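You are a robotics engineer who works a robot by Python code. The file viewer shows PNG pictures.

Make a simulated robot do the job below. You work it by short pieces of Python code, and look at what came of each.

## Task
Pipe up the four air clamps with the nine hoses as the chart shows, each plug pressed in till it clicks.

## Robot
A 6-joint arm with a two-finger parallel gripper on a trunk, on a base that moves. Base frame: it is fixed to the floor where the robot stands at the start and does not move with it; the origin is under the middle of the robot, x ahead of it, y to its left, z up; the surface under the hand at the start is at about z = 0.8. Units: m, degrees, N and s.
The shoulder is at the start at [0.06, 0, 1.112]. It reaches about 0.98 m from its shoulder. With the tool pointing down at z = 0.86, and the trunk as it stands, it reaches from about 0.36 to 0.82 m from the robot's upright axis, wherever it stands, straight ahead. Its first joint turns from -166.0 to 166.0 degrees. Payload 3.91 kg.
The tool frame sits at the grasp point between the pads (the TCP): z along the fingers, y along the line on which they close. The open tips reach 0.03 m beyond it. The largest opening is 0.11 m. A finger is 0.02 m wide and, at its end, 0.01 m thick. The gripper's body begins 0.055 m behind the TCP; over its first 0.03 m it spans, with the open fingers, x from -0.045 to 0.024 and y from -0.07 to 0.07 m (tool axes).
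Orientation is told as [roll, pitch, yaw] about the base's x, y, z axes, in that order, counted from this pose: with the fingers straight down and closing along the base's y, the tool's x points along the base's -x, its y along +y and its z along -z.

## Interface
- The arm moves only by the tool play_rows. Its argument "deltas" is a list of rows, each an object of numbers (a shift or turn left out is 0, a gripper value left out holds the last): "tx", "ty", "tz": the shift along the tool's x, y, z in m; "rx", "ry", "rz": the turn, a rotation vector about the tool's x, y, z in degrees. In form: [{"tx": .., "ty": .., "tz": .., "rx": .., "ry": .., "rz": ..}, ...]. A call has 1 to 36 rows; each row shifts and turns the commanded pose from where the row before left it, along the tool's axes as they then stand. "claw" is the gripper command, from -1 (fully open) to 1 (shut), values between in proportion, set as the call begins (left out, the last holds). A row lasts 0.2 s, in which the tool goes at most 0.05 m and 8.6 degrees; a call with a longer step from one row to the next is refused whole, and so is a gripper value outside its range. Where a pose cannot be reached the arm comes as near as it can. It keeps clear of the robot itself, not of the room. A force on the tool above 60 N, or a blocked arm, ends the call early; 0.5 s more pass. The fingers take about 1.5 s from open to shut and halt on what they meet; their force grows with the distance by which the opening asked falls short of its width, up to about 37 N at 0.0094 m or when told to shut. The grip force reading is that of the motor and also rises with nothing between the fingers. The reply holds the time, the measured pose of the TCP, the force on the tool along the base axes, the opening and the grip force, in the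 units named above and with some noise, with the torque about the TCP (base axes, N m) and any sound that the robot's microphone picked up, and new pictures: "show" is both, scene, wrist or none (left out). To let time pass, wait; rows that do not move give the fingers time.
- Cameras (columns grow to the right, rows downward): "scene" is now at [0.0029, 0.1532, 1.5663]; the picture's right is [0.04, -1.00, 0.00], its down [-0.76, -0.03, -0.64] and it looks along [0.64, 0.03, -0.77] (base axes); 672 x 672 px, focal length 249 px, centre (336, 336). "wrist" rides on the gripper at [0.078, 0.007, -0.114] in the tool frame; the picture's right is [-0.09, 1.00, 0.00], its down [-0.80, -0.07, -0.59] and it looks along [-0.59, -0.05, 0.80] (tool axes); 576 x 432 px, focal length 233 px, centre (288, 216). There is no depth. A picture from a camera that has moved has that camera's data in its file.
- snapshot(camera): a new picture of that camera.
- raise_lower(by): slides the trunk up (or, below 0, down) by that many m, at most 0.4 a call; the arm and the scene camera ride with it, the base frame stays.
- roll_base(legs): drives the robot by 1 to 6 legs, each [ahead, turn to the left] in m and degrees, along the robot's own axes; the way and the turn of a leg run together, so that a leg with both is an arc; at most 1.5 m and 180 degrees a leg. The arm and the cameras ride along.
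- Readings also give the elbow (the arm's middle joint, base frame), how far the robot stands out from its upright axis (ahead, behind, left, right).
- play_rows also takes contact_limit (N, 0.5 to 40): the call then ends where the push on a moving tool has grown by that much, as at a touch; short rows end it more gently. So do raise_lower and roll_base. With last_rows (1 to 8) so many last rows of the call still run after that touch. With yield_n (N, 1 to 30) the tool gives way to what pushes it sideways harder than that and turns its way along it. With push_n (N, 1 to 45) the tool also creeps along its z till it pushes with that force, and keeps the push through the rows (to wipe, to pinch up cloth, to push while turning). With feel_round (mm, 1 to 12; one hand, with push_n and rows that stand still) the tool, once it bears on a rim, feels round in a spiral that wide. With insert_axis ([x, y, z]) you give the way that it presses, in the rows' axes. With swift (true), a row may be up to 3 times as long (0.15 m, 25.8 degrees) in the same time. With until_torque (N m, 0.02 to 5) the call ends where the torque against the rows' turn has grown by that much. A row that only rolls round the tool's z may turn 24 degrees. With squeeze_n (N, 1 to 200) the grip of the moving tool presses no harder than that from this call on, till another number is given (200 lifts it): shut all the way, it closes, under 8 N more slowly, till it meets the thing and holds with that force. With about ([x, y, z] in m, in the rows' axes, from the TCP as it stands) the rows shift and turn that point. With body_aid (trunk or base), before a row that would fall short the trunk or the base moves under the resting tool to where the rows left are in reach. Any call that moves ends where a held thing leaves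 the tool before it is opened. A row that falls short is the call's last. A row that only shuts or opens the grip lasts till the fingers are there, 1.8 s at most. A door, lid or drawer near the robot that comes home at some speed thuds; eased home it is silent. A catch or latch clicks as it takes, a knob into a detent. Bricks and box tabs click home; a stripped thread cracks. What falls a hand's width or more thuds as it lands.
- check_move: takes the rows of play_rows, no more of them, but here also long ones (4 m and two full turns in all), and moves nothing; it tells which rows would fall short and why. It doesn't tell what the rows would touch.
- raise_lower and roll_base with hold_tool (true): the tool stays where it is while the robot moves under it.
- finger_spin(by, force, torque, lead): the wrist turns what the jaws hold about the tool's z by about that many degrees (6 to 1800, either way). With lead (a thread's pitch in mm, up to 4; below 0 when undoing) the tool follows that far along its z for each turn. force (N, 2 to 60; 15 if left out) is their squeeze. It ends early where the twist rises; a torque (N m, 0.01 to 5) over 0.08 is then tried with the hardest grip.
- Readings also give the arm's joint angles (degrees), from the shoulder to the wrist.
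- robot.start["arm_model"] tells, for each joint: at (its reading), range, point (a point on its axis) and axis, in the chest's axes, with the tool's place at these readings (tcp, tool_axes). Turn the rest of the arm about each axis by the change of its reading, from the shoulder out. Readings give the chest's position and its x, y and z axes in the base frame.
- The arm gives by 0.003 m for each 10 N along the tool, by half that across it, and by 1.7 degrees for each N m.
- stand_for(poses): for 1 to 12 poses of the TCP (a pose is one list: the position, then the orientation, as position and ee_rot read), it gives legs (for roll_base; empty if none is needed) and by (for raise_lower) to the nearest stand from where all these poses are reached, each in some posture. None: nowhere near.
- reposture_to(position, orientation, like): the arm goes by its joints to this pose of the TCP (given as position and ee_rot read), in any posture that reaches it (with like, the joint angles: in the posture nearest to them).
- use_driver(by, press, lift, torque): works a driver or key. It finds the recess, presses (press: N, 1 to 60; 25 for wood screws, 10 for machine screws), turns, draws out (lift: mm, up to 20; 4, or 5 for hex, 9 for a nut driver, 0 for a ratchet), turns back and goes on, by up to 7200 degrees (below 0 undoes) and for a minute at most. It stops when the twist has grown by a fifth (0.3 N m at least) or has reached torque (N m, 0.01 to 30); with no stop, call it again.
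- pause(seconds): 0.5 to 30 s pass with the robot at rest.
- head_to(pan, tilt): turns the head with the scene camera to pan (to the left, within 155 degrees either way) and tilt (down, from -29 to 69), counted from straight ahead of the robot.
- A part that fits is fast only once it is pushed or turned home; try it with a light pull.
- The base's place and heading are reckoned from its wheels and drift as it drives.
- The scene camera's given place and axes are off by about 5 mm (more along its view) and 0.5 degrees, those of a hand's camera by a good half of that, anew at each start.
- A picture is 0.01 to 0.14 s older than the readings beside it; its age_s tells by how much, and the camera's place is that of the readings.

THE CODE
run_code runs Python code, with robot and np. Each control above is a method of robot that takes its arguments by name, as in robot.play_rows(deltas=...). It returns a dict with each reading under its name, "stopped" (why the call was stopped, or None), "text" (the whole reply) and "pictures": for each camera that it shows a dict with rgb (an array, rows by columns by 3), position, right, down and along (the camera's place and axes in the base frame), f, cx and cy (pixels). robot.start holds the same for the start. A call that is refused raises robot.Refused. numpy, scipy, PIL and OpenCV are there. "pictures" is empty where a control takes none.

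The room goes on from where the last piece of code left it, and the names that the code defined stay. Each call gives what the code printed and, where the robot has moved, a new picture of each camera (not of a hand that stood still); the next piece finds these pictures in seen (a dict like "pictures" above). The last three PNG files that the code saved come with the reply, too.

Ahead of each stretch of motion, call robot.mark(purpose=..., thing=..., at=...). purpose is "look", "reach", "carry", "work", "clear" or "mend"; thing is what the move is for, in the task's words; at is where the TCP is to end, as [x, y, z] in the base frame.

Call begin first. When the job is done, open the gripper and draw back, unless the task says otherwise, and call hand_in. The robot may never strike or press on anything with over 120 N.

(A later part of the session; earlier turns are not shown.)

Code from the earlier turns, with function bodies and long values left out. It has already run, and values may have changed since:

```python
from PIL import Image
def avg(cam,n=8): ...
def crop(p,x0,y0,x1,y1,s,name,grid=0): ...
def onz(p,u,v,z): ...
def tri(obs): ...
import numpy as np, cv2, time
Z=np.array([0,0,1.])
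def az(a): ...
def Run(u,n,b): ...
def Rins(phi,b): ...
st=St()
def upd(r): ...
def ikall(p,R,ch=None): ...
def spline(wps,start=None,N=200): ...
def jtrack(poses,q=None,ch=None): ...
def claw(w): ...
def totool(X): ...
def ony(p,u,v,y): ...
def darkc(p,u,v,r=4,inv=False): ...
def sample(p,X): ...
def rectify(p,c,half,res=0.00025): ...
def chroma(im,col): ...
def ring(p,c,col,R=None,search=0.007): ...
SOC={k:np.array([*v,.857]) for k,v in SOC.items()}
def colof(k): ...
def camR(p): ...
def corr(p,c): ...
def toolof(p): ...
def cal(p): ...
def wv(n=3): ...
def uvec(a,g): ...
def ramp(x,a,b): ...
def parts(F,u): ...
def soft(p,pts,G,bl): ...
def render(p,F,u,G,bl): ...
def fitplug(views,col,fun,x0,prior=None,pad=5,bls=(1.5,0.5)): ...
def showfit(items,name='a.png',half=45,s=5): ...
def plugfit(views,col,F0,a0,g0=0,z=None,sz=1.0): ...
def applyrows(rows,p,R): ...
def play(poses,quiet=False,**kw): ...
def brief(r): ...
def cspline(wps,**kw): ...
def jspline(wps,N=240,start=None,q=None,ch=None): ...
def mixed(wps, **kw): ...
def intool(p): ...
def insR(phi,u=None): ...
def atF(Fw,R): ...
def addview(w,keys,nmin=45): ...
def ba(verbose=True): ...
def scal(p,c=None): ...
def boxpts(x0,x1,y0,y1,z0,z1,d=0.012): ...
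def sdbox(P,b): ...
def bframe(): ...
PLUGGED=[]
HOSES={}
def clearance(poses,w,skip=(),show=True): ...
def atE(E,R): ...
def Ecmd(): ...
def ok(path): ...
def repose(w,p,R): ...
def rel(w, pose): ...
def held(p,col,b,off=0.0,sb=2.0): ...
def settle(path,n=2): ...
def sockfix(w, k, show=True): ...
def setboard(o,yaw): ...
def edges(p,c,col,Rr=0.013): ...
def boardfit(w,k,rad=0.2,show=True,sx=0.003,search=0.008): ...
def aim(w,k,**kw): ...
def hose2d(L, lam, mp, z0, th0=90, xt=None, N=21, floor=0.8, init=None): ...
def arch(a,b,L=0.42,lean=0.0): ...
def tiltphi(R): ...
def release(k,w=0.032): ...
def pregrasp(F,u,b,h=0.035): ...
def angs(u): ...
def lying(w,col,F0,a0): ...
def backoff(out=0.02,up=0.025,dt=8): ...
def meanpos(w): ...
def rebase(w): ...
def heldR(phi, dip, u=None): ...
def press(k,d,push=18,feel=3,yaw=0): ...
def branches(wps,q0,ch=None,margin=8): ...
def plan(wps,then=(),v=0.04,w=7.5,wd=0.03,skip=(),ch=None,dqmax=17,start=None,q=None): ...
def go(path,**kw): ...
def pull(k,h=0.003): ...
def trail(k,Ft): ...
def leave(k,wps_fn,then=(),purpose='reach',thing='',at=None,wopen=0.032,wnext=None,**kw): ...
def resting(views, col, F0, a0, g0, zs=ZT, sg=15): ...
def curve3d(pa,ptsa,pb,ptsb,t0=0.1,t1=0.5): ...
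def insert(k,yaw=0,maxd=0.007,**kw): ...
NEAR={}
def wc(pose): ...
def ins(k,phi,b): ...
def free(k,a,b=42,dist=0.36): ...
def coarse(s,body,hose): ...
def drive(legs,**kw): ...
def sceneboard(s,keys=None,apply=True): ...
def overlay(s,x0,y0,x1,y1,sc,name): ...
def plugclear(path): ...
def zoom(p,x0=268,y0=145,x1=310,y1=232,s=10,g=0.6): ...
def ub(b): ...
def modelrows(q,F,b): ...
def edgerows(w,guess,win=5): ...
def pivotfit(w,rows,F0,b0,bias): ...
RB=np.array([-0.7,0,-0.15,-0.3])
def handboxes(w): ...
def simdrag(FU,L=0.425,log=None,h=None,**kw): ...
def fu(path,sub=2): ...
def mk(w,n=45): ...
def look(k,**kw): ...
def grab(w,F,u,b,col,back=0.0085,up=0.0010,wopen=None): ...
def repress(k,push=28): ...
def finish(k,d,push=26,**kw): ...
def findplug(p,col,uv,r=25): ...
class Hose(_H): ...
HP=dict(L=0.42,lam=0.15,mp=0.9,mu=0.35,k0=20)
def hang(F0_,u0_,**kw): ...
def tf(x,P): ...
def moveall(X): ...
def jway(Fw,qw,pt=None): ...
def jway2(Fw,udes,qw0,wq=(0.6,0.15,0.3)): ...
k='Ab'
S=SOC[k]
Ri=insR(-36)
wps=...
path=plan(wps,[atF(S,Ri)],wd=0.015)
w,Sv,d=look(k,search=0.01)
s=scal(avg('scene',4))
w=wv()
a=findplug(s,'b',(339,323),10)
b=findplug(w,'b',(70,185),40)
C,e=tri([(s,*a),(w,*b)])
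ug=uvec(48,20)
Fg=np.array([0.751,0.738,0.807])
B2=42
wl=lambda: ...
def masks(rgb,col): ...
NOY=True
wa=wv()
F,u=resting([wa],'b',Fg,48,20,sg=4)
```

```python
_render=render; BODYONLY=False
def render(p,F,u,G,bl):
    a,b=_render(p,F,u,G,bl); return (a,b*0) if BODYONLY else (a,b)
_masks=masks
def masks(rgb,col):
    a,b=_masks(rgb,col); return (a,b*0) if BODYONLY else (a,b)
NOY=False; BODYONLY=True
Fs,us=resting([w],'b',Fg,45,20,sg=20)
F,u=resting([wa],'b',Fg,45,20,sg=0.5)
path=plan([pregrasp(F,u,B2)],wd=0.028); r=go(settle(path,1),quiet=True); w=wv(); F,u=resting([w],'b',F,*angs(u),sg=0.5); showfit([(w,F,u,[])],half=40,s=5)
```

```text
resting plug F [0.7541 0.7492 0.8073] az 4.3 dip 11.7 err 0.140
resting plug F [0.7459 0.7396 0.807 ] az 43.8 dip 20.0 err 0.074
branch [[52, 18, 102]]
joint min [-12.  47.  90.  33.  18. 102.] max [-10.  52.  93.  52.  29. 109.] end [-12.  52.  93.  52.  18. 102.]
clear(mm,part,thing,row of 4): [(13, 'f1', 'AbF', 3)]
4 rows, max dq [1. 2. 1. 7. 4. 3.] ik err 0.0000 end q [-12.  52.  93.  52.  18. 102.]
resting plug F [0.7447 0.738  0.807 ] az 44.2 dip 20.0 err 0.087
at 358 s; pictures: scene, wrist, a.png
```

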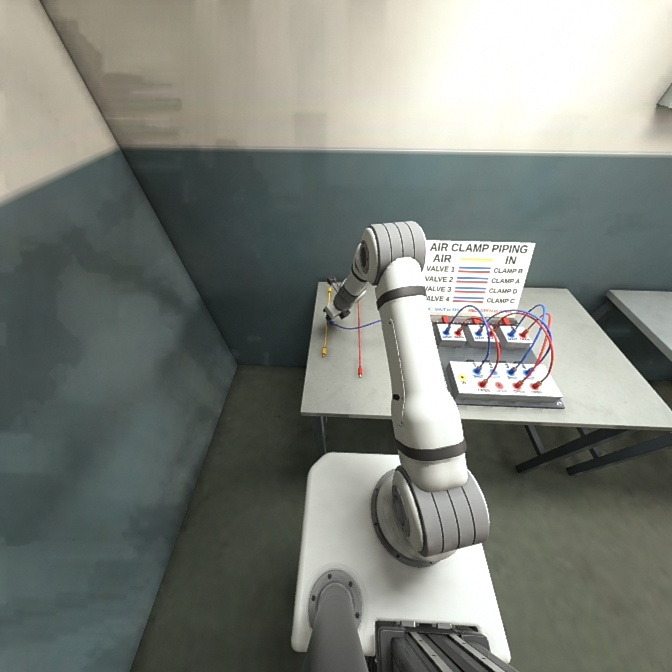

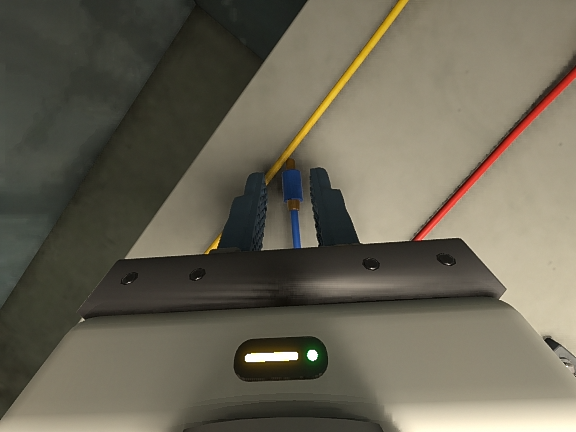

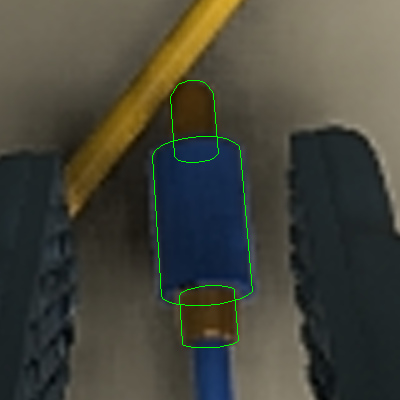

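```python
w=grab(w,F,u,B2,'b',back=0.008,up=-0.0008,wopen=0.023); BODYONLY=False
HOSES.pop('AbF')
k='2b'; S=SOC[k]; p,R=st.cmd; Ri=insR(181)
for ph in(172,180,188): print(ph); clearance([atF(S,insR(ph)),ins(k,ph,B2+4)],0.028)
wps=[(p+[-0.003,-0.003,0.035],R),atF([0.65,0.62,0.96],heldR(85,38)),atF([0.52,0.43,1.03],heldR(160,42)),atF([0.472,0.24,1.05],heldR(200,46)),atF([0.482,0.177,1.015],heldR(193,60)),atF([0.497,0.173,0.945],heldR(184,81)),atF(S+[0,0,0.022],Ri)]
path=plan(wps,[atF(S,Ri)],v=0.037,wd=0.015); plugclear(path)
print('chord',np.round([np.linalg.norm(F_-0.032*u_-SOC['Ab']-[0,0,.032]) for F_,u_ in fu(path,1)],2))
```

```text
down: F [0.5, -0.4, 0.0] None E z 0.8083 of 0.8090
t 361.4 p [0.7339, 0.7226, 0.8358] err [3.1 0.4 0.3] [-0.1 -0.2  0.1] F [-0.3, -0.7, 0.7] T [0.02, -0.01, -0.01] w 0.0146 36.8 q [-12  56  91  59  16  94] | stop: None | {'mean force': [-0.07, -0.11, 0.51]}
held: ahead of tips 6.1 mm, x [-1.9 -0.   0.1  0.1] F [0.0047 0.0001 0.034 ] err 0.160
rows [156.9 170.2 206.  219.2] [(169.8, 0.45), (205.5, 0.84), (207.5, 0.38), (218.4, 0.63), (220.3, 0.84)]
172
clear(mm,part,thing,row of 2): [(-10, 'body', '1rB', 0), (-1, 'f1', 'valve', 0), (-1, 'f2', 'valve', 0), (3, 'body', '3rD', 0), (8, 'g1', '1r', 1), (10, 'g1', '1rB', 1), (12, 'g1', 'valve', 0), (12, 'g2', 'valve', 0), (13, 'g1', '1b', 1)]
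180
clear(mm,part,thing,row of 2): [(-4, 'body', '1rB', 1), (-4, 'body', '3rD', 0), (-1, 'f1', 'valve', 0), (-1, 'f2', 'valve', 0), (12, 'g1', 'valve', 0), (12, 'g2', 'valve', 0), (13, 'g1', '1r', 1), (14, 'g1', '1b', 0), (14, 'g2', '3b', 0), (15, 'g2', '3r', 1)]
188
clear(mm,part,thing,row of 2): [(-11, 'body', '3rD', 0), (-1, 'f1', 'valve', 0), (-1, 'f2', 'valve', 0), (2, 'body', '1rB', 0), (9, 'g2', '3r', 1), (12, 'g1', 'valve', 0), (12, 'g2', '3rD', 1), (12, 'g2', 'valve', 0), (13, 'g2', '3b', 0)]
branch [[53, 18, 100], [14, 46, 91], [1, 55, 7], [-2, 54, -54], [15, 44, -70], [68, 29, -117], [103, 34, -152], [106, 35, -157]]
joint min [ -12.   16.   91.   -2.   16. -152.] max [ 55.  56. 122. 103.  55. 100.] end [  55.   39.  122.  103.   34. -152.]
clear(mm,part,thing,row of 33): [(0, 'body', '3rD', 32), (2, 'body', '1rB', 32)]
33 rows, max dq [ 5.  4.  4. 17.  5. 17.] ik err 0.0000 end q [  55.   39.  122.  103.   34. -152.]
3bD 0.055; 3rD 0.066; 4rC 0.098; 4bC 0.101; 1rB 0.045; 1bB 0.055; 
chord [0.32 0.31 0.29 0.28 0.26 0.24 0.22 0.21 0.19 0.19 0.19 0.18 0.19 0.19 0.19 0.19 0.2  0.2  0.21 0.23 0.24 0.26 0.28 0.31 0.32 0.33 0.32 0.32 0.31 0.3  0.3
 0.29 0.29]
at 361 s; pictures: scene, wrist, a.png
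```

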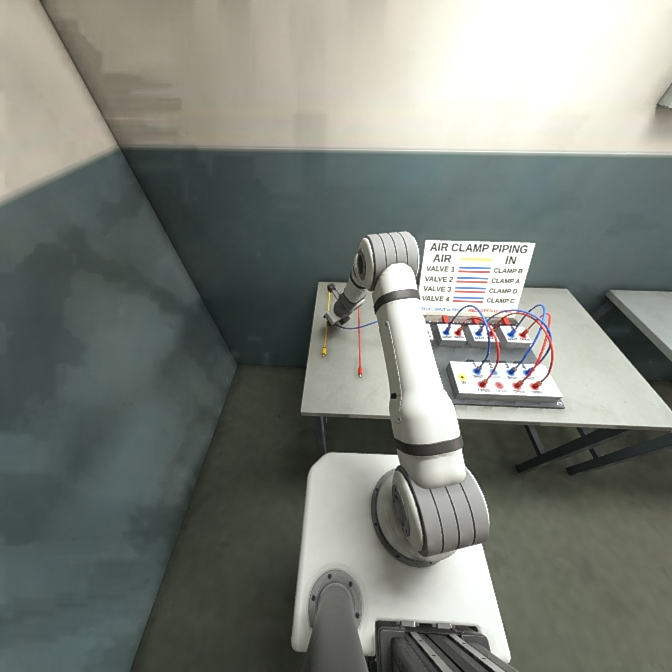

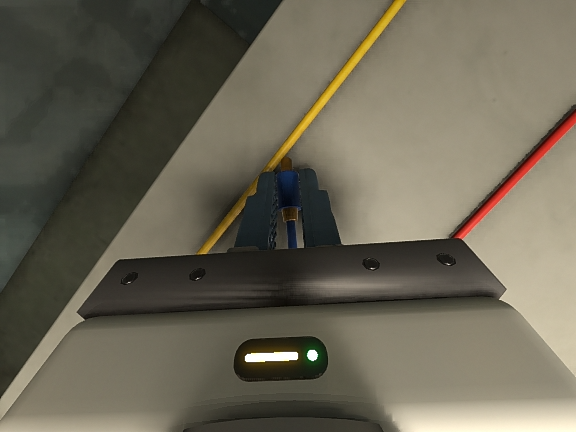

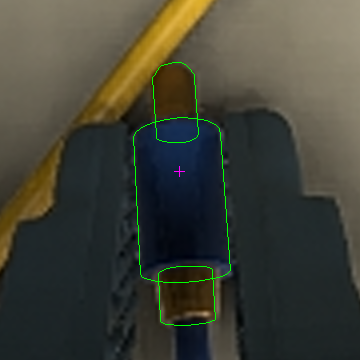

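```python
Ri=heldR(181,88.5); wps[-1]=atF(S+[0,0,0.022],Ri)
path=plan(wps,[atF(S,Ri)],v=0.037,wd=0.015)
robot.mark(purpose='carry',thing='blue hose plug to valve 2 SHUT',at=list(atF(S,Ri)[0]))
r=go(settle(path,1)); w,Sv,d=look(k,search=0.01); s=scal(avg('scene',3)); crop(s,395,285,535,405,6,'b.png',10)
```

```text
branch [[53, 18, 100], [14, 46, 91], [1, 55, 7], [-2, 54, -54], [15, 44, -70], [68, 29, -117], [101, 33, -150], [105, 33, -155]]
joint min [ -12.   16.   91.   -2.   16. -150.] max [ 55.  56. 122. 101.  55. 100.] end [  55.   39.  122.  101.   33. -150.]
clear(mm,part,thing,row of 33): [(-1, 'body', '3rD', 32), (1, 'body', '1rB', 32)]
33 rows, max dq [ 5.  4.  4. 17.  5. 17.] ik err 0.0000 end q [  55.   39.  122.  101.   33. -150.]
t 369.2 p [0.4878, 0.1732, 0.9068] err [ 1.2  0.8 -1.1] [-0.   0.1 -0.1] F [0.0, 0.4, -0.5] T [-0.05, 0.01, 0.03] w 0.0143 37.7 q [  54   39  122  101   32 -150] | stop: None | {}
rows model [156.9 170.2 206.  219.2] seen [155.9, 170.4, 206.2, 219.3] all [(151.5, 1.1), (154.3, 1.55), (155.9, 0.33), (170.4, 0.65), (206.2, 1.28), (207.9, 0.74), (219.3, 1.42), (220.9, 1.17)]
rings {'2r': 72, '2b': 72, 'IN': 72} shift mm [-3.7 -1.1  2.1] rot [-3.3 -0.8 -8.1] bias -0.01 med 0.09 px
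 tip to hole mm [-4.2 -1.  -9.4] axis [-0.0213 -0.0008 -0.9998]
at 370 s; pictures: scene, wrist, a.png, b.png
```

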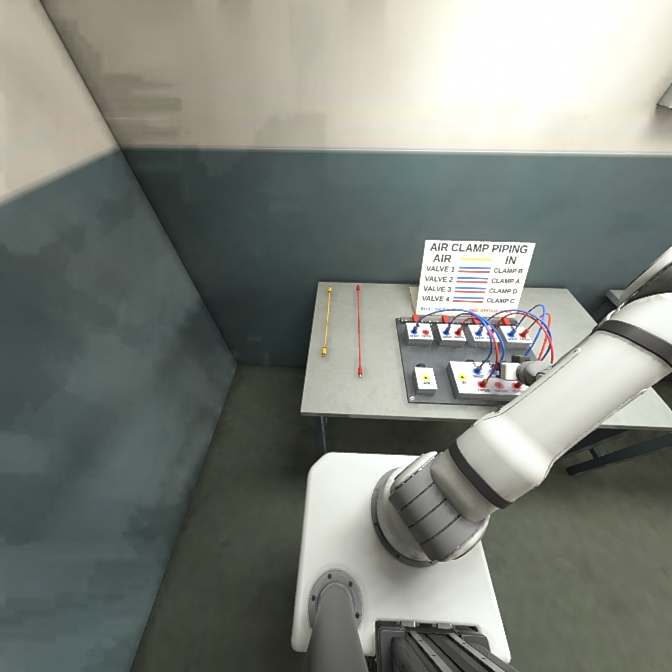

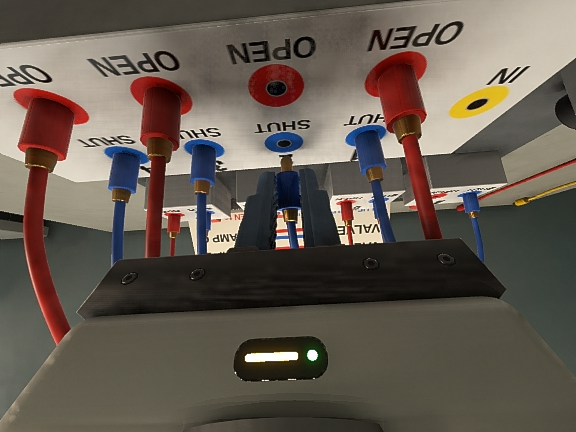

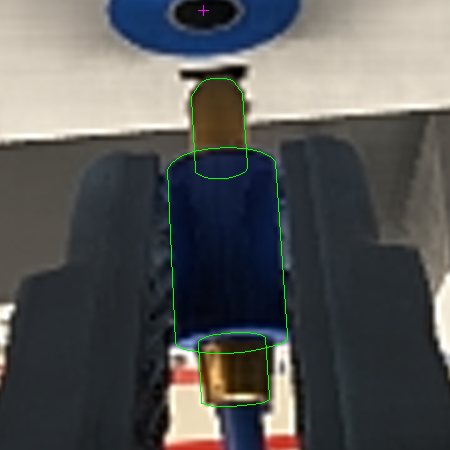

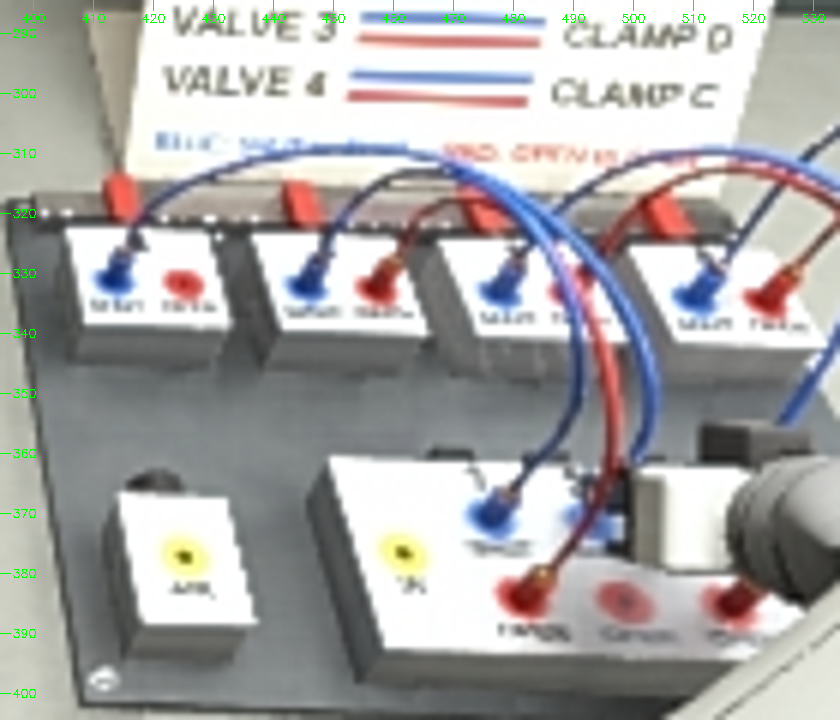

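```python
r=finish(k,d); w=wv(); showfit([(w,w['tp']+w['tR']@st.hF,w['tR']@st.hu,[])],half=45,s=4)
```

```text
press: t 374.9 heard None went [-0.0013, -0.0001, -0.0071] F [-2.2, 3.6, 4.2] q [  56.   43.  122.  106.   37. -158.] | stopped in row 10: it sank and bears again, or is held from two sides; the commanded pose is now the measured one
 turned [ 0.1 -2.8  0.9] F over face mm [-2.7 -0.1  0.2]
NO SNAP
at 375 s; pictures: scene, wrist, a.png
```

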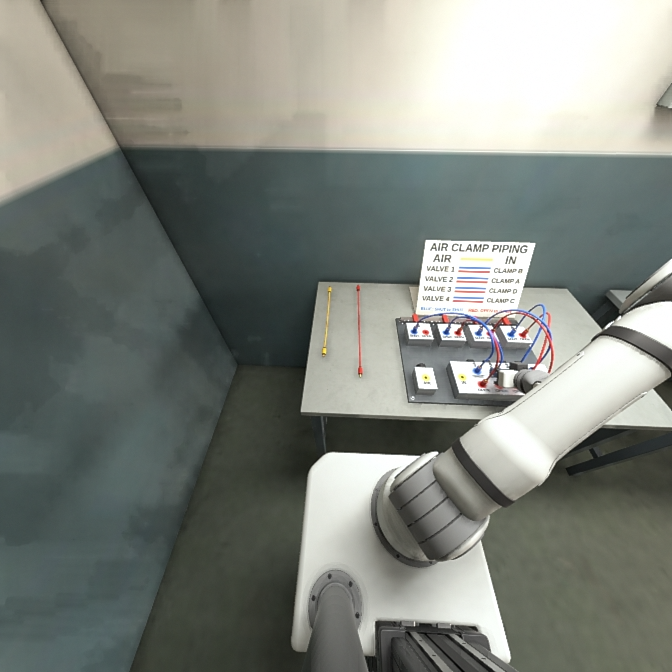

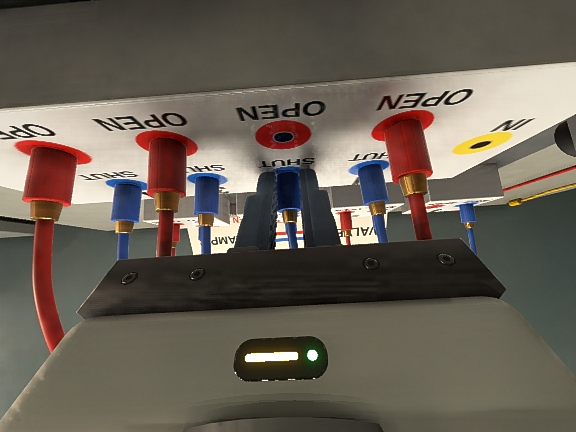

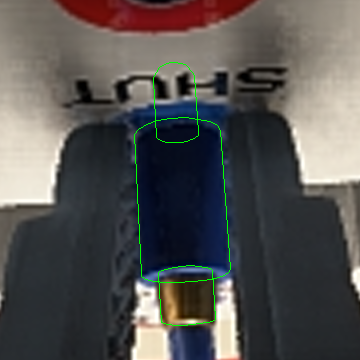

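```python
w=wv(8); Sv=boardfit(w,'2b',search=0.006); Fw=w['tp']+w['tR']@st.hF; print('F over face',Fw-Sv,'corner over face',(w['tp']+w['tR']@np.array([0.0095,0,0.03])-Sv)[2],w['tR']@st.hu)
print([(float(a),b) for a,b in edgerows(w,None) if b>0.25])
Image.fromarray(zoom(w,245,150,335,230,9,0.5)).save('a.png')
```

```text
rings {'2r': 72, 'IN': 71} shift mm [-2.4 -0.9  1.5] rot [-0.8 -1.  -6.4] bias -0.03 med 0.09 px
F over face [-0.0004 -0.0001  0.0009] corner over face 0.0005040984811728322 [ 0.0252  0.0015 -0.9997]
[(140.8, 1.12), (142.7, 0.52), (148.3, 1.08), (159.6, 0.61), (164.5, 0.42), (166.5, 0.84), (169.2, 0.45), (171.6, 0.77), (207.2, 1.38), (208.8, 0.95), (220.3, 1.38), (221.9, 1.14)]
at 375 s; pictures: a.png
```

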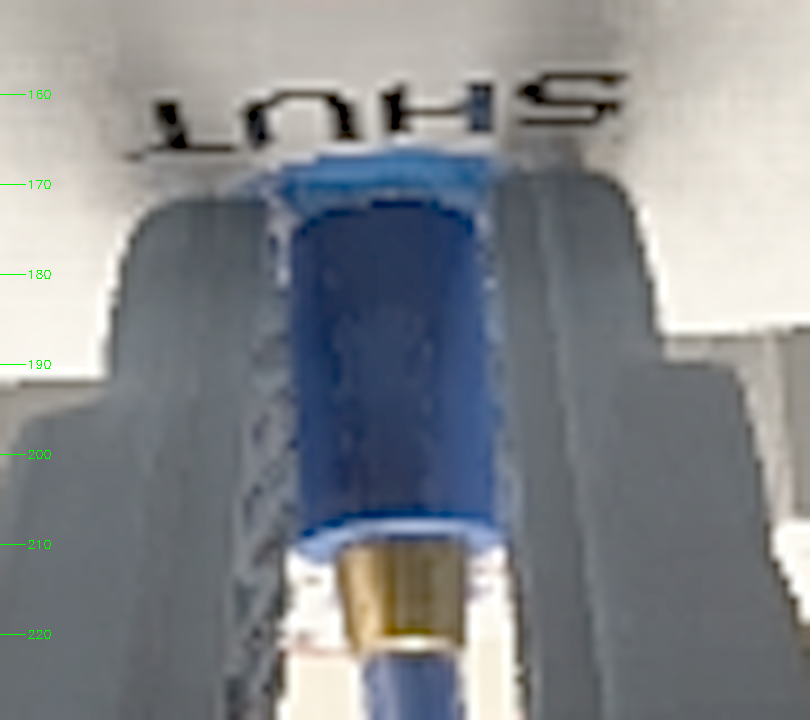

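```python
p,R=st.cmd
robot.mark(purpose='mend',thing='grip the blue plug in valve 2 SHUT higher',at=[float(a) for a in p+[0,0,.004]])
r=play([(p+[0,0,0.0005],R)]*3,claw=claw(0.02),quiet=True); w=wv(2); print('open',r['grip_width'],[(float(a),b) for a,b in edgerows(w,None) if b>0.4 and a>160])
r=play([(p+[0,0,0.0022],R),(p+[0,0,0.004],R),(p+[0,0,0.004],R)],quiet=True); w=wv(2); print('up',[(float(a),b) for a,b in edgerows(w,None) if b>0.4 and a>155])
r=play([st.cmd]*3,claw=1); w=wv(4); print('shut',[(float(a),b) for a,b in edgerows(w,None) if b>0.4 and a>155])
Image.fromarray(zoom(w,245,150,335,230,6,0.5)).save('a.png')
```

```text
open 0.0201 [(164.1, 0.52), (165.7, 0.96), (168.7, 0.47), (171.5, 0.49), (208.2, 0.88), (222.0, 0.46)]
up [(155.2, 0.52), (159.2, 0.58), (160.9, 0.87), (164.3, 0.55), (166.8, 0.42), (203.3, 0.88), (218.1, 0.42)]
t 378.1 p [0.4827, 0.1721, 0.8889] err [ 0.2  0.2 -0.3] [ 0.  -0.2  0.1] F [0.3, 2.3, 0.9] T [0.05, 0.01, 0.06] w 0.0146 36.9 q [  56   42  122  106   37 -158] | stop: None | {'mean force': [0.22, 1.67, 0.5]}
shut [(160.8, 0.96), (166.7, 0.96), (203.0, 1.03), (204.7, 0.77), (215.5, 1.32), (217.5, 1.22)]
at 378 s; pictures: scene, wrist, a.png
```

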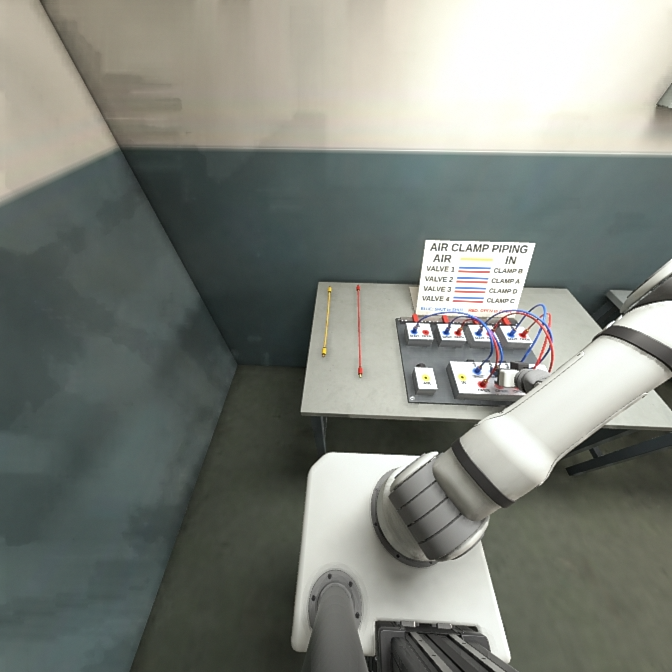

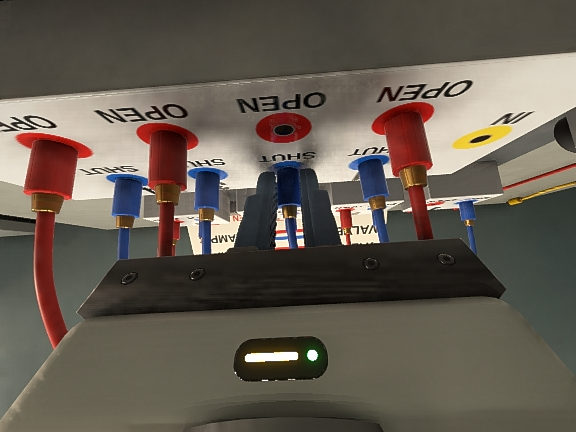

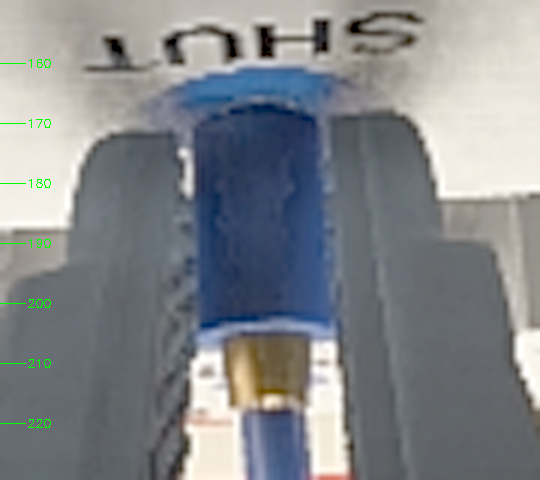

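```python
Fn,bn=pivotfit(w,[np.nan,166.7,203.0,215.5],st.hF+0.0025*st.hu,44,RB); st.hF,st.hu=Fn,ub(bn)
robot.mark(purpose='work',thing='press the plug home in valve 2 SHUT',at=[float(a) for a in st.p-[0,0,0.002]]); p0=st.p.copy()
try:
    r=upd(robot.play_rows(deltas=[{}]*8,push_n=26,insert_axis=[float(a) for a in st.R.T@(-Z)])); st.cmd=(st.p.copy(),st.R.copy()); print(r['text'][:260],'...',r.get('heard'),r['stopped'],(st.p-p0)*1e3)
except robot.Refused as e: print('refused',e)
```

```text
pivot fit: beta 45.9 slide 0.3 side -0.1 res [-0.1 -0.2  0.2] F [0.0069 0.0001 0.0358]
clock: 379.9
position: [0.4828, 0.1716, 0.8863]
ee_rot: [-0.2, -45.1, 2.2]
contact_force: [-0.7, 4.7, 25.6]
mean force: [0.02, 4.12, 20.59]
torque: [0.12, -0.56, 0.14]
grip_width: 0.0146
grasp_force: 36.8
joint angles: [56.5, 43.1, 0.0, 122.0, 107.1, 38.7, -15 ... snap None [ 0.1 -0.5 -2.6]
at 380 s; pictures: scene, wrist
```

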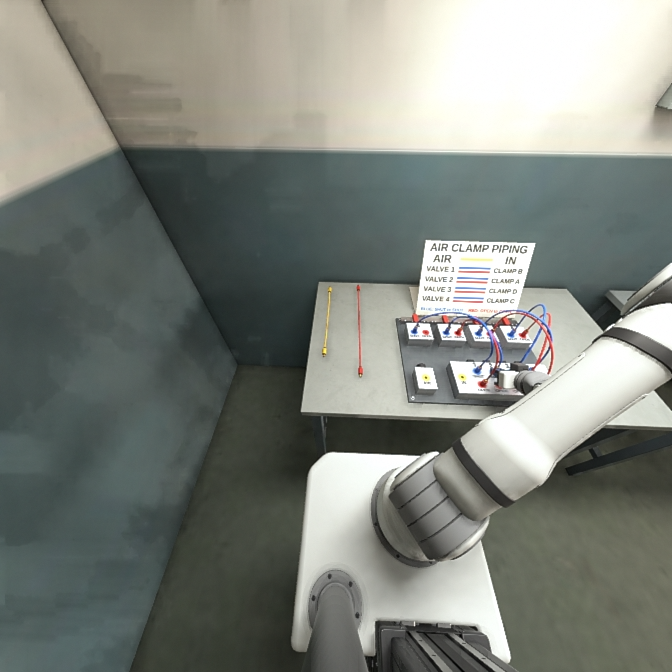

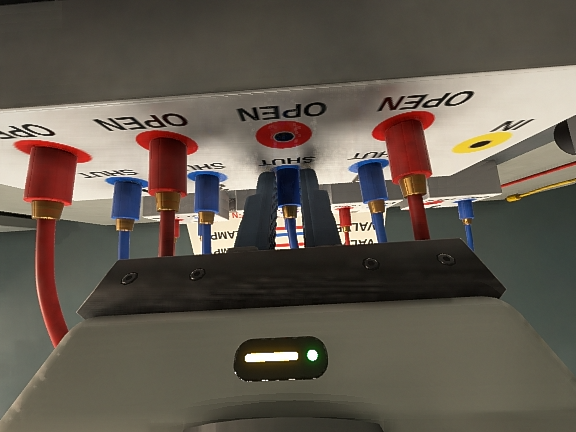

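```python
robot.mark(purpose='work',thing='light pull on the plug in valve 2 SHUT',at=[float(a) for a in st.p+[0,0,0.002]])
up=st.R.T@Z; row=lambda h:dict(tx=float(up[0]*h),ty=float(up[1]*h),tz=float(up[2]*h)); p0=st.p.copy()
r=upd(robot.play_rows(deltas=[row(0.003),row(0.003),{},{}])); f1=r['mean force'][2]; print(r['mean force'],(st.p-p0)*1e3)
kz=(25.6-f1)/0.006; h=float(np.clip((f1+6)/kz,0,0.005)); print(kz,h)
r=upd(robot.play_rows(deltas=[row(h/2),row(h/2),{},{}])); print(r['mean force'],(st.p-p0)*1e3,r.get('heard'))
st.cmd=(st.p+[0,0,max(0,-r['mean force'][2])/kz],st.R.copy()); st.pre=(st.p-[0,0,0.0005],st.R.copy())
```

```text
[0.18, 4.33, 12.21] [0.4 0.1 0.3]
2231.6666666666665 0.005
[0.08, 2.87, 0.03] [1.1 0.3 0.4] None
at 382 s; pictures: scene, wrist
```

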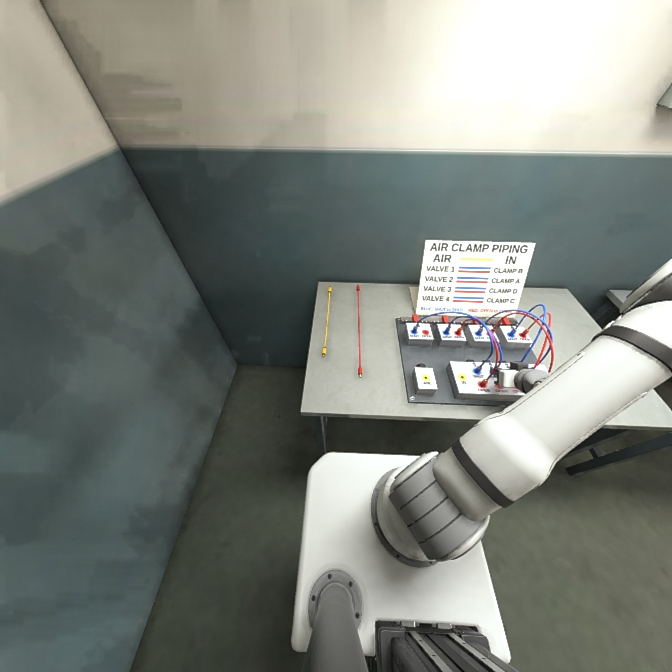

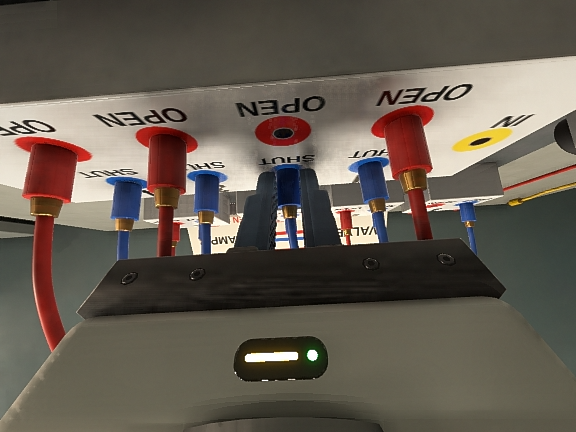

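```python
st.cmd=(st.p.copy(),st.R.copy()); r=pull('2b',0.0025)
assert r['mean force'][2]<-2.5 and abs(st.p[2]-st.pre[0][2])<0.001
HOSES['2bA']=arch('2b','Ab'); HOSES['1bB']=arch('1b','Bb',lean=0.0)
Fg,ug=NEAR['R1']; Fg=Fg+[0.005,-0.003,0]; B=37; E0=np.array([0,0,.03])
wl=lambda:[backoff(0.022,0.022,3),atE([0.415,0.175,0.94],Rins(181,32)),atE([0.395,0.30,0.99],Rins(175,8)),atE([0.46,0.50,0.96],Rins(178,-24)),atE(Fg+[0.01,-0.012,0.075],Run(uvec(181,9),Z,B)),pregrasp(Fg,ug,B)]
path=plan(wl(),[pregrasp(Fg,ug,B,0)],wd=0.028)
```

```text
pull: rose 0.2 mm F [-0.41, 2.75, -5.06] None None
branch [[98, 34, -151], [73, 29, -129], [9, 29, -42], [-1, 60, -1], [5, 79, 4], [6, 87, 4], [6, 85, 4]]
joint min [  -8.    8.   85.   -1.   29. -157.] max [ 62.  61. 137. 106.  87.   4.] end [-8. 61. 85.  6. 87.  4.]
clear(mm,part,thing,row of 21): [(3, 'body', '1rB', 0), (3, 'body', '3rD', 0), (12, 'f1', '2bA', 0), (12, 'f1', 'valve', 0), (12, 'f2', '2bA', 0), (12, 'f2', 'valve', 0), (14, 'g2', '3r', 0)]
21 rows, max dq [ 7.  8.  7. 15.  7. 16.] ik err 0.0000 end q [-8. 61. 85.  6. 87.  4.]
at 383 s; pictures: scene, wrist
```

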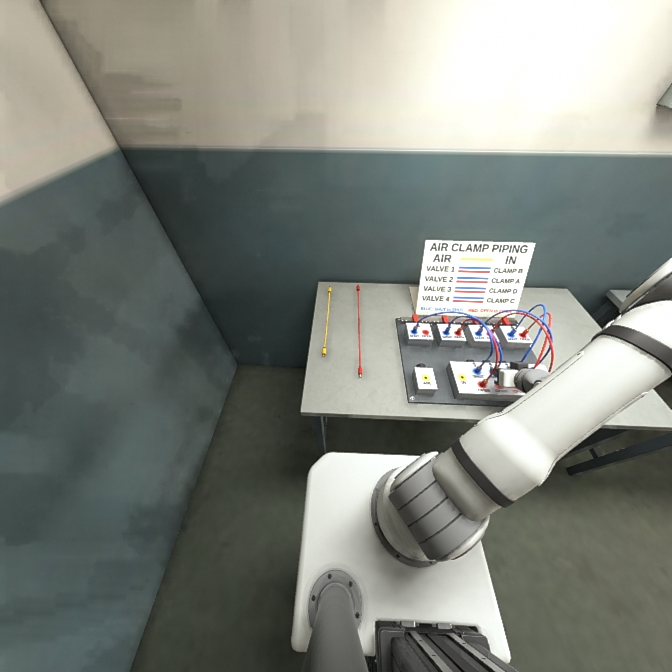

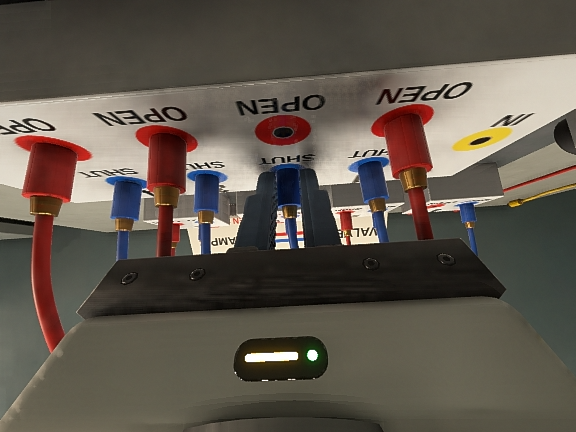

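```python
import inspect
r=leave('2b',wl,[pregrasp(Fg,ug,B,0)],thing='near plug of the last red hose',at=pregrasp(Fg,ug,B,0)[0],wopen=0.028)
print(r['stopped'],st.q,PLUGGED)
w=wv(); F,u=lying(w,'r',Fg,181); print(F,u)
```

```text
branch [[99, 34, -151], [73, 29, -129], [9, 29, -42], [-1, 60, -1], [5, 79, 4], [6, 87, 4], [6, 85, 4]]
joint min [  -8.    8.   85.   -1.   29. -158.] max [ 62.  62. 136. 106.  87.   4.] end [-8. 62. 85.  6. 87.  4.]
clear(mm,part,thing,row of 21): [(2, 'body', '3rD', 0), (3, 'body', '1rB', 0), (6, 'f1', '2b', 0), (7, 'f2', '2b', 0), (11, 'f1', 'valve', 0), (11, 'f2', 'valve', 0), (11, 'g1', '2b', 0), (12, 'f1', '2bA', 0), (12, 'g2', '2b', 0), (13, 'f2', '2bA', 0)]
21 rows, max dq [ 7.  8.  7. 15.  7. 17.] ik err 0.0000 end q [-8. 62. 85.  6. 87.  4.]
t 388.1 p [0.5303, 0.6105, 0.862] err [ 0.2 -1.7  1.4] [-0.   0.2 -0. ] F [0.1, 0.3, -0.3] T [-0.01, 0.04, -0.02] w 0.0288 0.1 q [-8 61 85  6 87  4] | stop: None | {}
None [-7.7 61.3 84.9  6.2 86.7  4.4] ['3b', 'Db', '3r', 'Dr', '4r', 'Cr', 'Cb', '4b', 'Br', '1r', 'Bb', '1b', 'Ab', '2b']
lying plug F [0.4997 0.6114 0.8075] az 180.5 err 0.100
[0.4997 0.6114 0.8075] [-1.     -0.0087 -0.    ]
at 388 s; pictures: scene, wrist
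```

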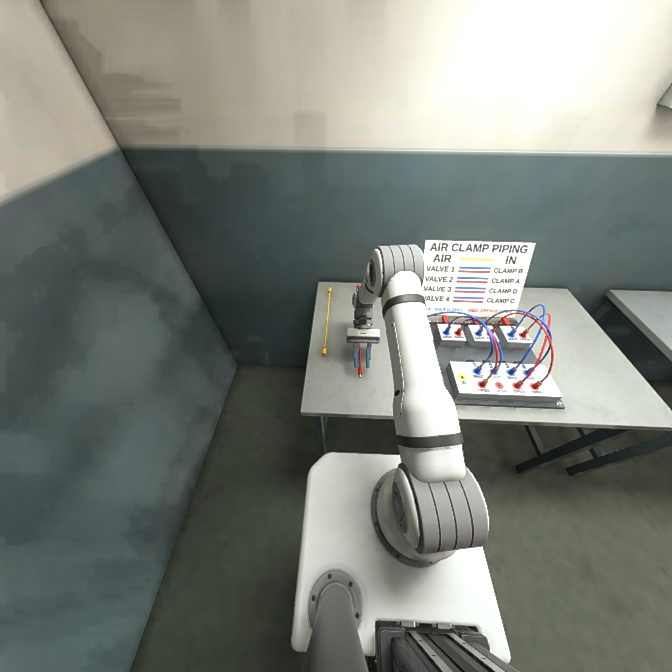

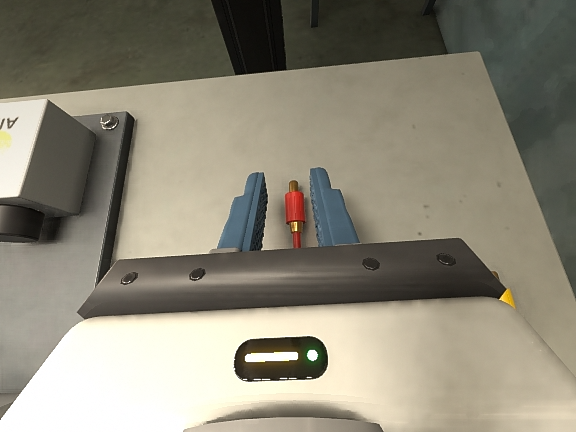

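```python
w=grab(w,F,u,B,'r',back=0.0085)
print(st.hF,st.hu, HOSES.keys() if hasattr(HOSES,'keys') else len(HOSES))
print({k:np.round(v,4) for k,v in SOC.items()})
```

```text
down: F [0.4, -0.4, 0.0] None E z 0.8097 of 0.8085
t 391.4 p [0.5316, 0.6152, 0.8274] err [-0.6  2.4  0.8] [-0.1  0.1 -0. ] F [0.5, 0.0, -0.3] T [-0.01, 0.02, 0.02] w 0.0145 36.6 q [-8 66 82  7 85  4] | stop: None | {'mean force': [0.02, 0.41, 0.16]}
held: ahead of tips 8.5 mm, x [ 0.5 -0.  -0.  -0. ] F [ 0.0043 -0.      0.0374] err 0.143
rows [156.1 167.7 201.7 214.9] [(156.1, 0.75), (202.0, 0.97), (204.4, 1.36), (215.3, 0.9), (216.9, 0.33)]
[ 0.0043 -0.      0.0374] [0.6016 0.     0.7988] dict_keys(['3bD', '3rD', '4rC', '4bC', '1rB', '1bB', '2bA'])
{'1r': array([0.4543, 0.227 , 0.857 ]), '2r': array([0.4552, 0.172 , 0.857 ]), '3r': array([0.456, 0.117, 0.857]), '4r': array([0.4568, 0.062 , 0.857 ]), '1b': array([0.5043, 0.2278, 0.857 ]), '2b': array([0.5052, 0.1728, 0.857 ]), '3b': array([0.506 , 0.1178, 0.857 ]), '4b': array([0.5068, 0.0628, 0.857 ]), 'IN': array([0.4785, 0.2824, 0.857 ]), 'Ab': array([0.6694, 0.4118, 0.857 ]), 'Ar': array([0.67  , 0.3678, 0.857 ]), 'Bb': array([0.6712, 0.2918, 0.857 ]), 'Br': array([0.6718, 0.2478, 0.857 ]), 'Cb': array([0.673 , 0.1718, 0.857 ]), 'Cr': array([0.6737, 0.1278, 0.857 ]), 'Db': array([0.6748, 0.0518, 0.857 ]), 'Dr': array([0.6755, 0.0079, 0.857 ]), 'AIR': array([0.4707, 0.4023, 0.857 ])}
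at 391 s; pictures: scene, wrist, a.png
```

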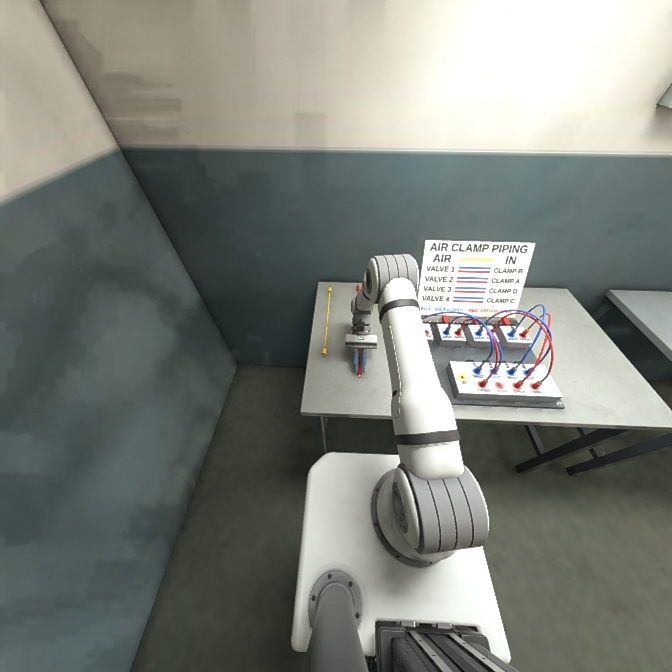

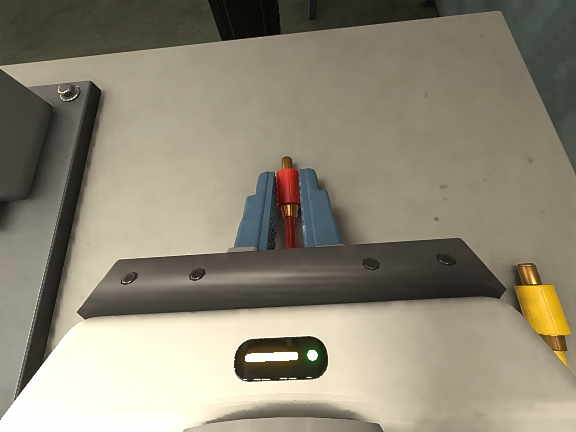

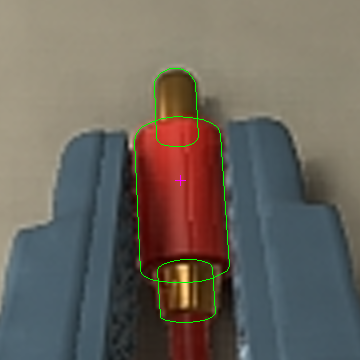

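```python
import types
S=SOC['Ar']; p0,R0=st.cmd; F0=p0+R0@st.hF; print(F0)
def mk(phi,x3=0.60,y3=0.53,z3=1.0,x4=0.725,y4=0.44,z4=0.96):
    return [(p0+[-0.004,0,0.035],R0), atF([0.44,0.605,0.96],heldR(184,40)), atF([0.47,0.575,1.015],heldR(215,60)), atF([x3,y3,z3],heldR(268,78)), atF([x4,y4,z4],heldR(308,86)), atF([0.705,0.375,0.915],heldR(phi+357,90)), atF(S+[0,0,.022],insR(phi))]
for phi in (-34,):
    path=plan(mk(phi),wd=0.0145); plugclear(path)
    try:
        H=simdrag(fu([st.cmd]+path),log=None,**HP)
        print(type(H), getattr(H,'shape',None)); print(np.round(H[::4],3) if hasattr(H,'shape') else H)
    except Exception as e: print('sim',e)
```

```text
[0.4996 0.6143 0.8083]
branch [[7, 86, 5], [2, 48, 6], [6, 36, -33], [31, 54, -118], [19, 96, -145], [12, 109, -161], [9, 98, -166]]
joint min [ -11.    6.   31.    2.   36. -166.] max [ 20.  75. 132.  31. 109.   6.] end [  20.   70.   48.    9.   98. -166.]
clear(mm,part,thing,row of 31): [(6, 'body', '1bB', 30), (13, 'f1', 'table', 0), (13, 'f2', 'table', 0)]
31 rows, max dq [ 2.  8. 12.  4.  8. 12.] ik err 0.0000 end q [  20.   70.   48.    9.   98. -166.]
3bD 0.299; 3rD 0.329; 4rC 0.240; 4bC 0.196; 1rB 0.119; 1bB 0.076; 2bA 0.042; 
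<class 'Hose'> None
<Hose object at 0x7fc0a8f81b70>
at 391 s; pictures: none, as the robot has not moved
```

```python
print([a for a in dir(H) if not a.startswith('_')])
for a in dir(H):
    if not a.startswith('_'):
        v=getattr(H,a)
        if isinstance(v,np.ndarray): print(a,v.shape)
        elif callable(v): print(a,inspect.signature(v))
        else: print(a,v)
for phi in (-40,-37,-34,-30,-25):
    pe=atF(S+[0,0,0.0],insR(phi)); print(phi,end=' '); clearance([pe],0.0145); clearance([pe],0.032); print(ikall(*pe))
```

```text
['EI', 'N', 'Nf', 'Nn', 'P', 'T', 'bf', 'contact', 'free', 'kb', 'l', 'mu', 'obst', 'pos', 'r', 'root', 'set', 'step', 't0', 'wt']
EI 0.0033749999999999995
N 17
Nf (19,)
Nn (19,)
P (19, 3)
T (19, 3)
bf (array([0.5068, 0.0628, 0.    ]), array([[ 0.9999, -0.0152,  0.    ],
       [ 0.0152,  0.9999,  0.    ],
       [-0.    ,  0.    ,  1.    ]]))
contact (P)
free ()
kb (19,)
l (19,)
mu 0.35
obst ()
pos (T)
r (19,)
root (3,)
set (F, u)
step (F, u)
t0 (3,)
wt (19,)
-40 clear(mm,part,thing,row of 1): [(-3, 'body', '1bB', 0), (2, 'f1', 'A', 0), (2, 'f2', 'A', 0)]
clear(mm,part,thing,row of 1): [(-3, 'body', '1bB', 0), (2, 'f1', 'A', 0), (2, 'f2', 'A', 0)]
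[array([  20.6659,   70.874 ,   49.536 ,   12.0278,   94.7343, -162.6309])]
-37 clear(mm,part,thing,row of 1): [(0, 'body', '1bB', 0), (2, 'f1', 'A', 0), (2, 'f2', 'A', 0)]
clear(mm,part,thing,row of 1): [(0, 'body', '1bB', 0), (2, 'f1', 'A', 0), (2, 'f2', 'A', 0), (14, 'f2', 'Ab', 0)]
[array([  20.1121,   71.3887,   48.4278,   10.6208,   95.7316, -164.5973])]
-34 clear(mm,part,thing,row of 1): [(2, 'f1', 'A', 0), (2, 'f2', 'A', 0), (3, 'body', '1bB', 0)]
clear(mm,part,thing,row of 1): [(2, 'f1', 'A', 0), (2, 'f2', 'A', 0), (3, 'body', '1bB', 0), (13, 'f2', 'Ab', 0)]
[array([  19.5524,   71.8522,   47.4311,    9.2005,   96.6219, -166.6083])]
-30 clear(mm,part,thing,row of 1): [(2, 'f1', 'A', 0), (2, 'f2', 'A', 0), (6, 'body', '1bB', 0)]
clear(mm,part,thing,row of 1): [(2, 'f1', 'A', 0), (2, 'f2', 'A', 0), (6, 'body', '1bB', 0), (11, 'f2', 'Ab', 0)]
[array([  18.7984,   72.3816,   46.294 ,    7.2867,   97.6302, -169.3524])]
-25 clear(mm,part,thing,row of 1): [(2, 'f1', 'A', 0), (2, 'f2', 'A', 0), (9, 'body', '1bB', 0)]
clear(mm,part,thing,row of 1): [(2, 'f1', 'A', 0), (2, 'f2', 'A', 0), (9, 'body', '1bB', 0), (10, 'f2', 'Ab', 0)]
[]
at 391 s; pictures: none, as the robot has not moved
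```

```python
for kw in [dict(),dict(x3=0.60,y3=0.51,z3=1.0,x4=0.72,y4=0.43,z4=0.95)]:
    path=plan(mk(-33,**kw),wd=0.0145); plugclear(path)
    log=[]
    H=simdrag(fu([st.cmd]+path),log=log,**HP)
    print(len(log),type(log[0]))
    Ps=[np.array(l) if not hasattr(l,'P') else l.P for l in log]
    print(np.round(H.P[::2],3)); print(H.free())
    up=HOSES['2bA']
    print('hose-hose',[int(1e3*np.linalg.norm(P[:,None]-up[None],axis=2).min()) for P in Ps[::2]])
    print('end track',[tuple(np.round(P[-1],2)) for P in Ps[::6]])
```

```text
branch [[7, 86, 5], [2, 48, 6], [6, 36, -33], [31, 54, -118], [19, 96, -145], [12, 109, -161], [9, 98, -167]]
joint min [ -11.    6.   31.    2.   36. -167.] max [ 19.  75. 132.  31. 109.   6.] end [  19.   70.   48.    9.   98. -167.]
clear(mm,part,thing,row of 31): [(7, 'body', '1bB', 30), (13, 'f1', 'table', 0), (13, 'f2', 'table', 0)]
31 rows, max dq [ 2.  8. 12.  4.  8. 12.] ik err 0.0000 end q [  19.   70.   48.    9.   98. -167.]
3bD 0.299; 3rD 0.329; 4rC 0.240; 4bC 0.196; 1rB 0.119; 1bB 0.076; 2bA 0.042; 
Traceback (most recent call last):
  File "code128", line 6, in <module>
    print(len(log),type(log[0]))
                        ~~~^^^
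IndexError: list index out of range
at 391 s; pictures: none, as the robot has not moved
```

```python
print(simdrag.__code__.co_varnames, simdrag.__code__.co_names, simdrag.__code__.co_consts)
for kw in [dict(),dict(x3=0.60,y3=0.51,z3=1.0,x4=0.72,y4=0.43,z4=0.95)]:
    path=plan(mk(-33,**kw),wd=0.0145); plugclear(path)
    H=simdrag(fu([st.cmd]+path),log=6,**HP)
    print(np.round(H.P[::2],3)); print(H.free())
```

```text
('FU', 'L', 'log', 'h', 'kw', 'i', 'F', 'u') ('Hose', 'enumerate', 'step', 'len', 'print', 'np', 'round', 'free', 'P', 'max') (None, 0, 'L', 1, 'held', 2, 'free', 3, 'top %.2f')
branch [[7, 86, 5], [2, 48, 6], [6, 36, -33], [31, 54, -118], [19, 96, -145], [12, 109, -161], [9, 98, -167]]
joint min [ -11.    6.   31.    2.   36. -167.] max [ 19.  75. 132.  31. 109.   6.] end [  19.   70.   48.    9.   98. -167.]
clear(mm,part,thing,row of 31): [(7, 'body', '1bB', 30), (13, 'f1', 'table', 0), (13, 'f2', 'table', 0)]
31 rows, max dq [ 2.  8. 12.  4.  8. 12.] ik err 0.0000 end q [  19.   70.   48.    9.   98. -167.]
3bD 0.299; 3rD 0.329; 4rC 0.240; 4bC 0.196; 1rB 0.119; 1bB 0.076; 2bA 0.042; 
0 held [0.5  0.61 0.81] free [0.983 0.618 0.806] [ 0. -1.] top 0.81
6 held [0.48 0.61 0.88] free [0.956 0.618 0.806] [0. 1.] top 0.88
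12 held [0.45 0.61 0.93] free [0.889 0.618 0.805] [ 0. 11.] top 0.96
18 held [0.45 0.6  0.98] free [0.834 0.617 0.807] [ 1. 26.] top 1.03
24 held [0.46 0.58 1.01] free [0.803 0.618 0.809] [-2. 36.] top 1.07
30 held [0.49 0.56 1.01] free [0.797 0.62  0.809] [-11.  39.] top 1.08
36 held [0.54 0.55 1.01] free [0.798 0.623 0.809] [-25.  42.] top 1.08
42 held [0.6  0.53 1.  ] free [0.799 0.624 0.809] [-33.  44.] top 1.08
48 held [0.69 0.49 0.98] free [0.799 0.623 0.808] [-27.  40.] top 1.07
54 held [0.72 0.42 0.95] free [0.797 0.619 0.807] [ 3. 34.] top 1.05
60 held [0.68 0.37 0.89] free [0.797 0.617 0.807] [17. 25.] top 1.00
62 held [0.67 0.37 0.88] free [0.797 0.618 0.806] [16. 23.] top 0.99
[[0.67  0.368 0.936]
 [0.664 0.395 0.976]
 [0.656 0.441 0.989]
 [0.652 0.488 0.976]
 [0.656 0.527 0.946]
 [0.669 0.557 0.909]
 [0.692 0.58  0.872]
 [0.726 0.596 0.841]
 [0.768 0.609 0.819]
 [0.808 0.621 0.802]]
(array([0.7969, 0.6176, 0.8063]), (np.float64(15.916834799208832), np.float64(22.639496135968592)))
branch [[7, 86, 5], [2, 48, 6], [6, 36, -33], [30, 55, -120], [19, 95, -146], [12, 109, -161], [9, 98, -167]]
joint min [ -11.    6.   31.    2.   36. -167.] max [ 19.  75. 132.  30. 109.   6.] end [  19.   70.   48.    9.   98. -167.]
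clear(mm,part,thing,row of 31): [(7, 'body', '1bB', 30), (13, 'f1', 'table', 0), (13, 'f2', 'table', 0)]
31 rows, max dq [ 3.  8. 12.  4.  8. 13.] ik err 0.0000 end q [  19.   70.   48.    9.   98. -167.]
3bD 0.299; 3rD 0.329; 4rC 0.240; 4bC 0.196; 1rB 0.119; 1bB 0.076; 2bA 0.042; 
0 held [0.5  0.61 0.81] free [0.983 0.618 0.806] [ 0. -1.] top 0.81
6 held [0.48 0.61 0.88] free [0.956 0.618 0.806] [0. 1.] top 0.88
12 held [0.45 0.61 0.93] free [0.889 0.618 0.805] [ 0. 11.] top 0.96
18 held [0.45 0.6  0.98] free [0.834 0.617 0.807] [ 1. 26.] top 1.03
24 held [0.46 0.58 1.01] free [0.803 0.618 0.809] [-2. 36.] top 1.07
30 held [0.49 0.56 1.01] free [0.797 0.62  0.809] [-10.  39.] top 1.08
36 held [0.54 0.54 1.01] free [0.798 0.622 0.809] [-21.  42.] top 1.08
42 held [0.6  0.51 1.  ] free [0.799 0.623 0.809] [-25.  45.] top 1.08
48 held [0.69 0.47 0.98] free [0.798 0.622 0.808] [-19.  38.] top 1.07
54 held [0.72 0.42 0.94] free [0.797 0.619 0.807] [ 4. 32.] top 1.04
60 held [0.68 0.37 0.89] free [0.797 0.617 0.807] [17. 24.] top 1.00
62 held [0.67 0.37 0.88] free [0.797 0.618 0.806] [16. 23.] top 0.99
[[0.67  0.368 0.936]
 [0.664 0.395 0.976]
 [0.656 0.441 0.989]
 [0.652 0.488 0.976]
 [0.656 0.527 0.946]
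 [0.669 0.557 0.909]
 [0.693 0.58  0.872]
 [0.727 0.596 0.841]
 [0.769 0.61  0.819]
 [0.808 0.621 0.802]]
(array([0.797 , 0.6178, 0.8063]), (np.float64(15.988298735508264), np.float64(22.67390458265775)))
at 391 s; pictures: none, as the robot has not moved
```

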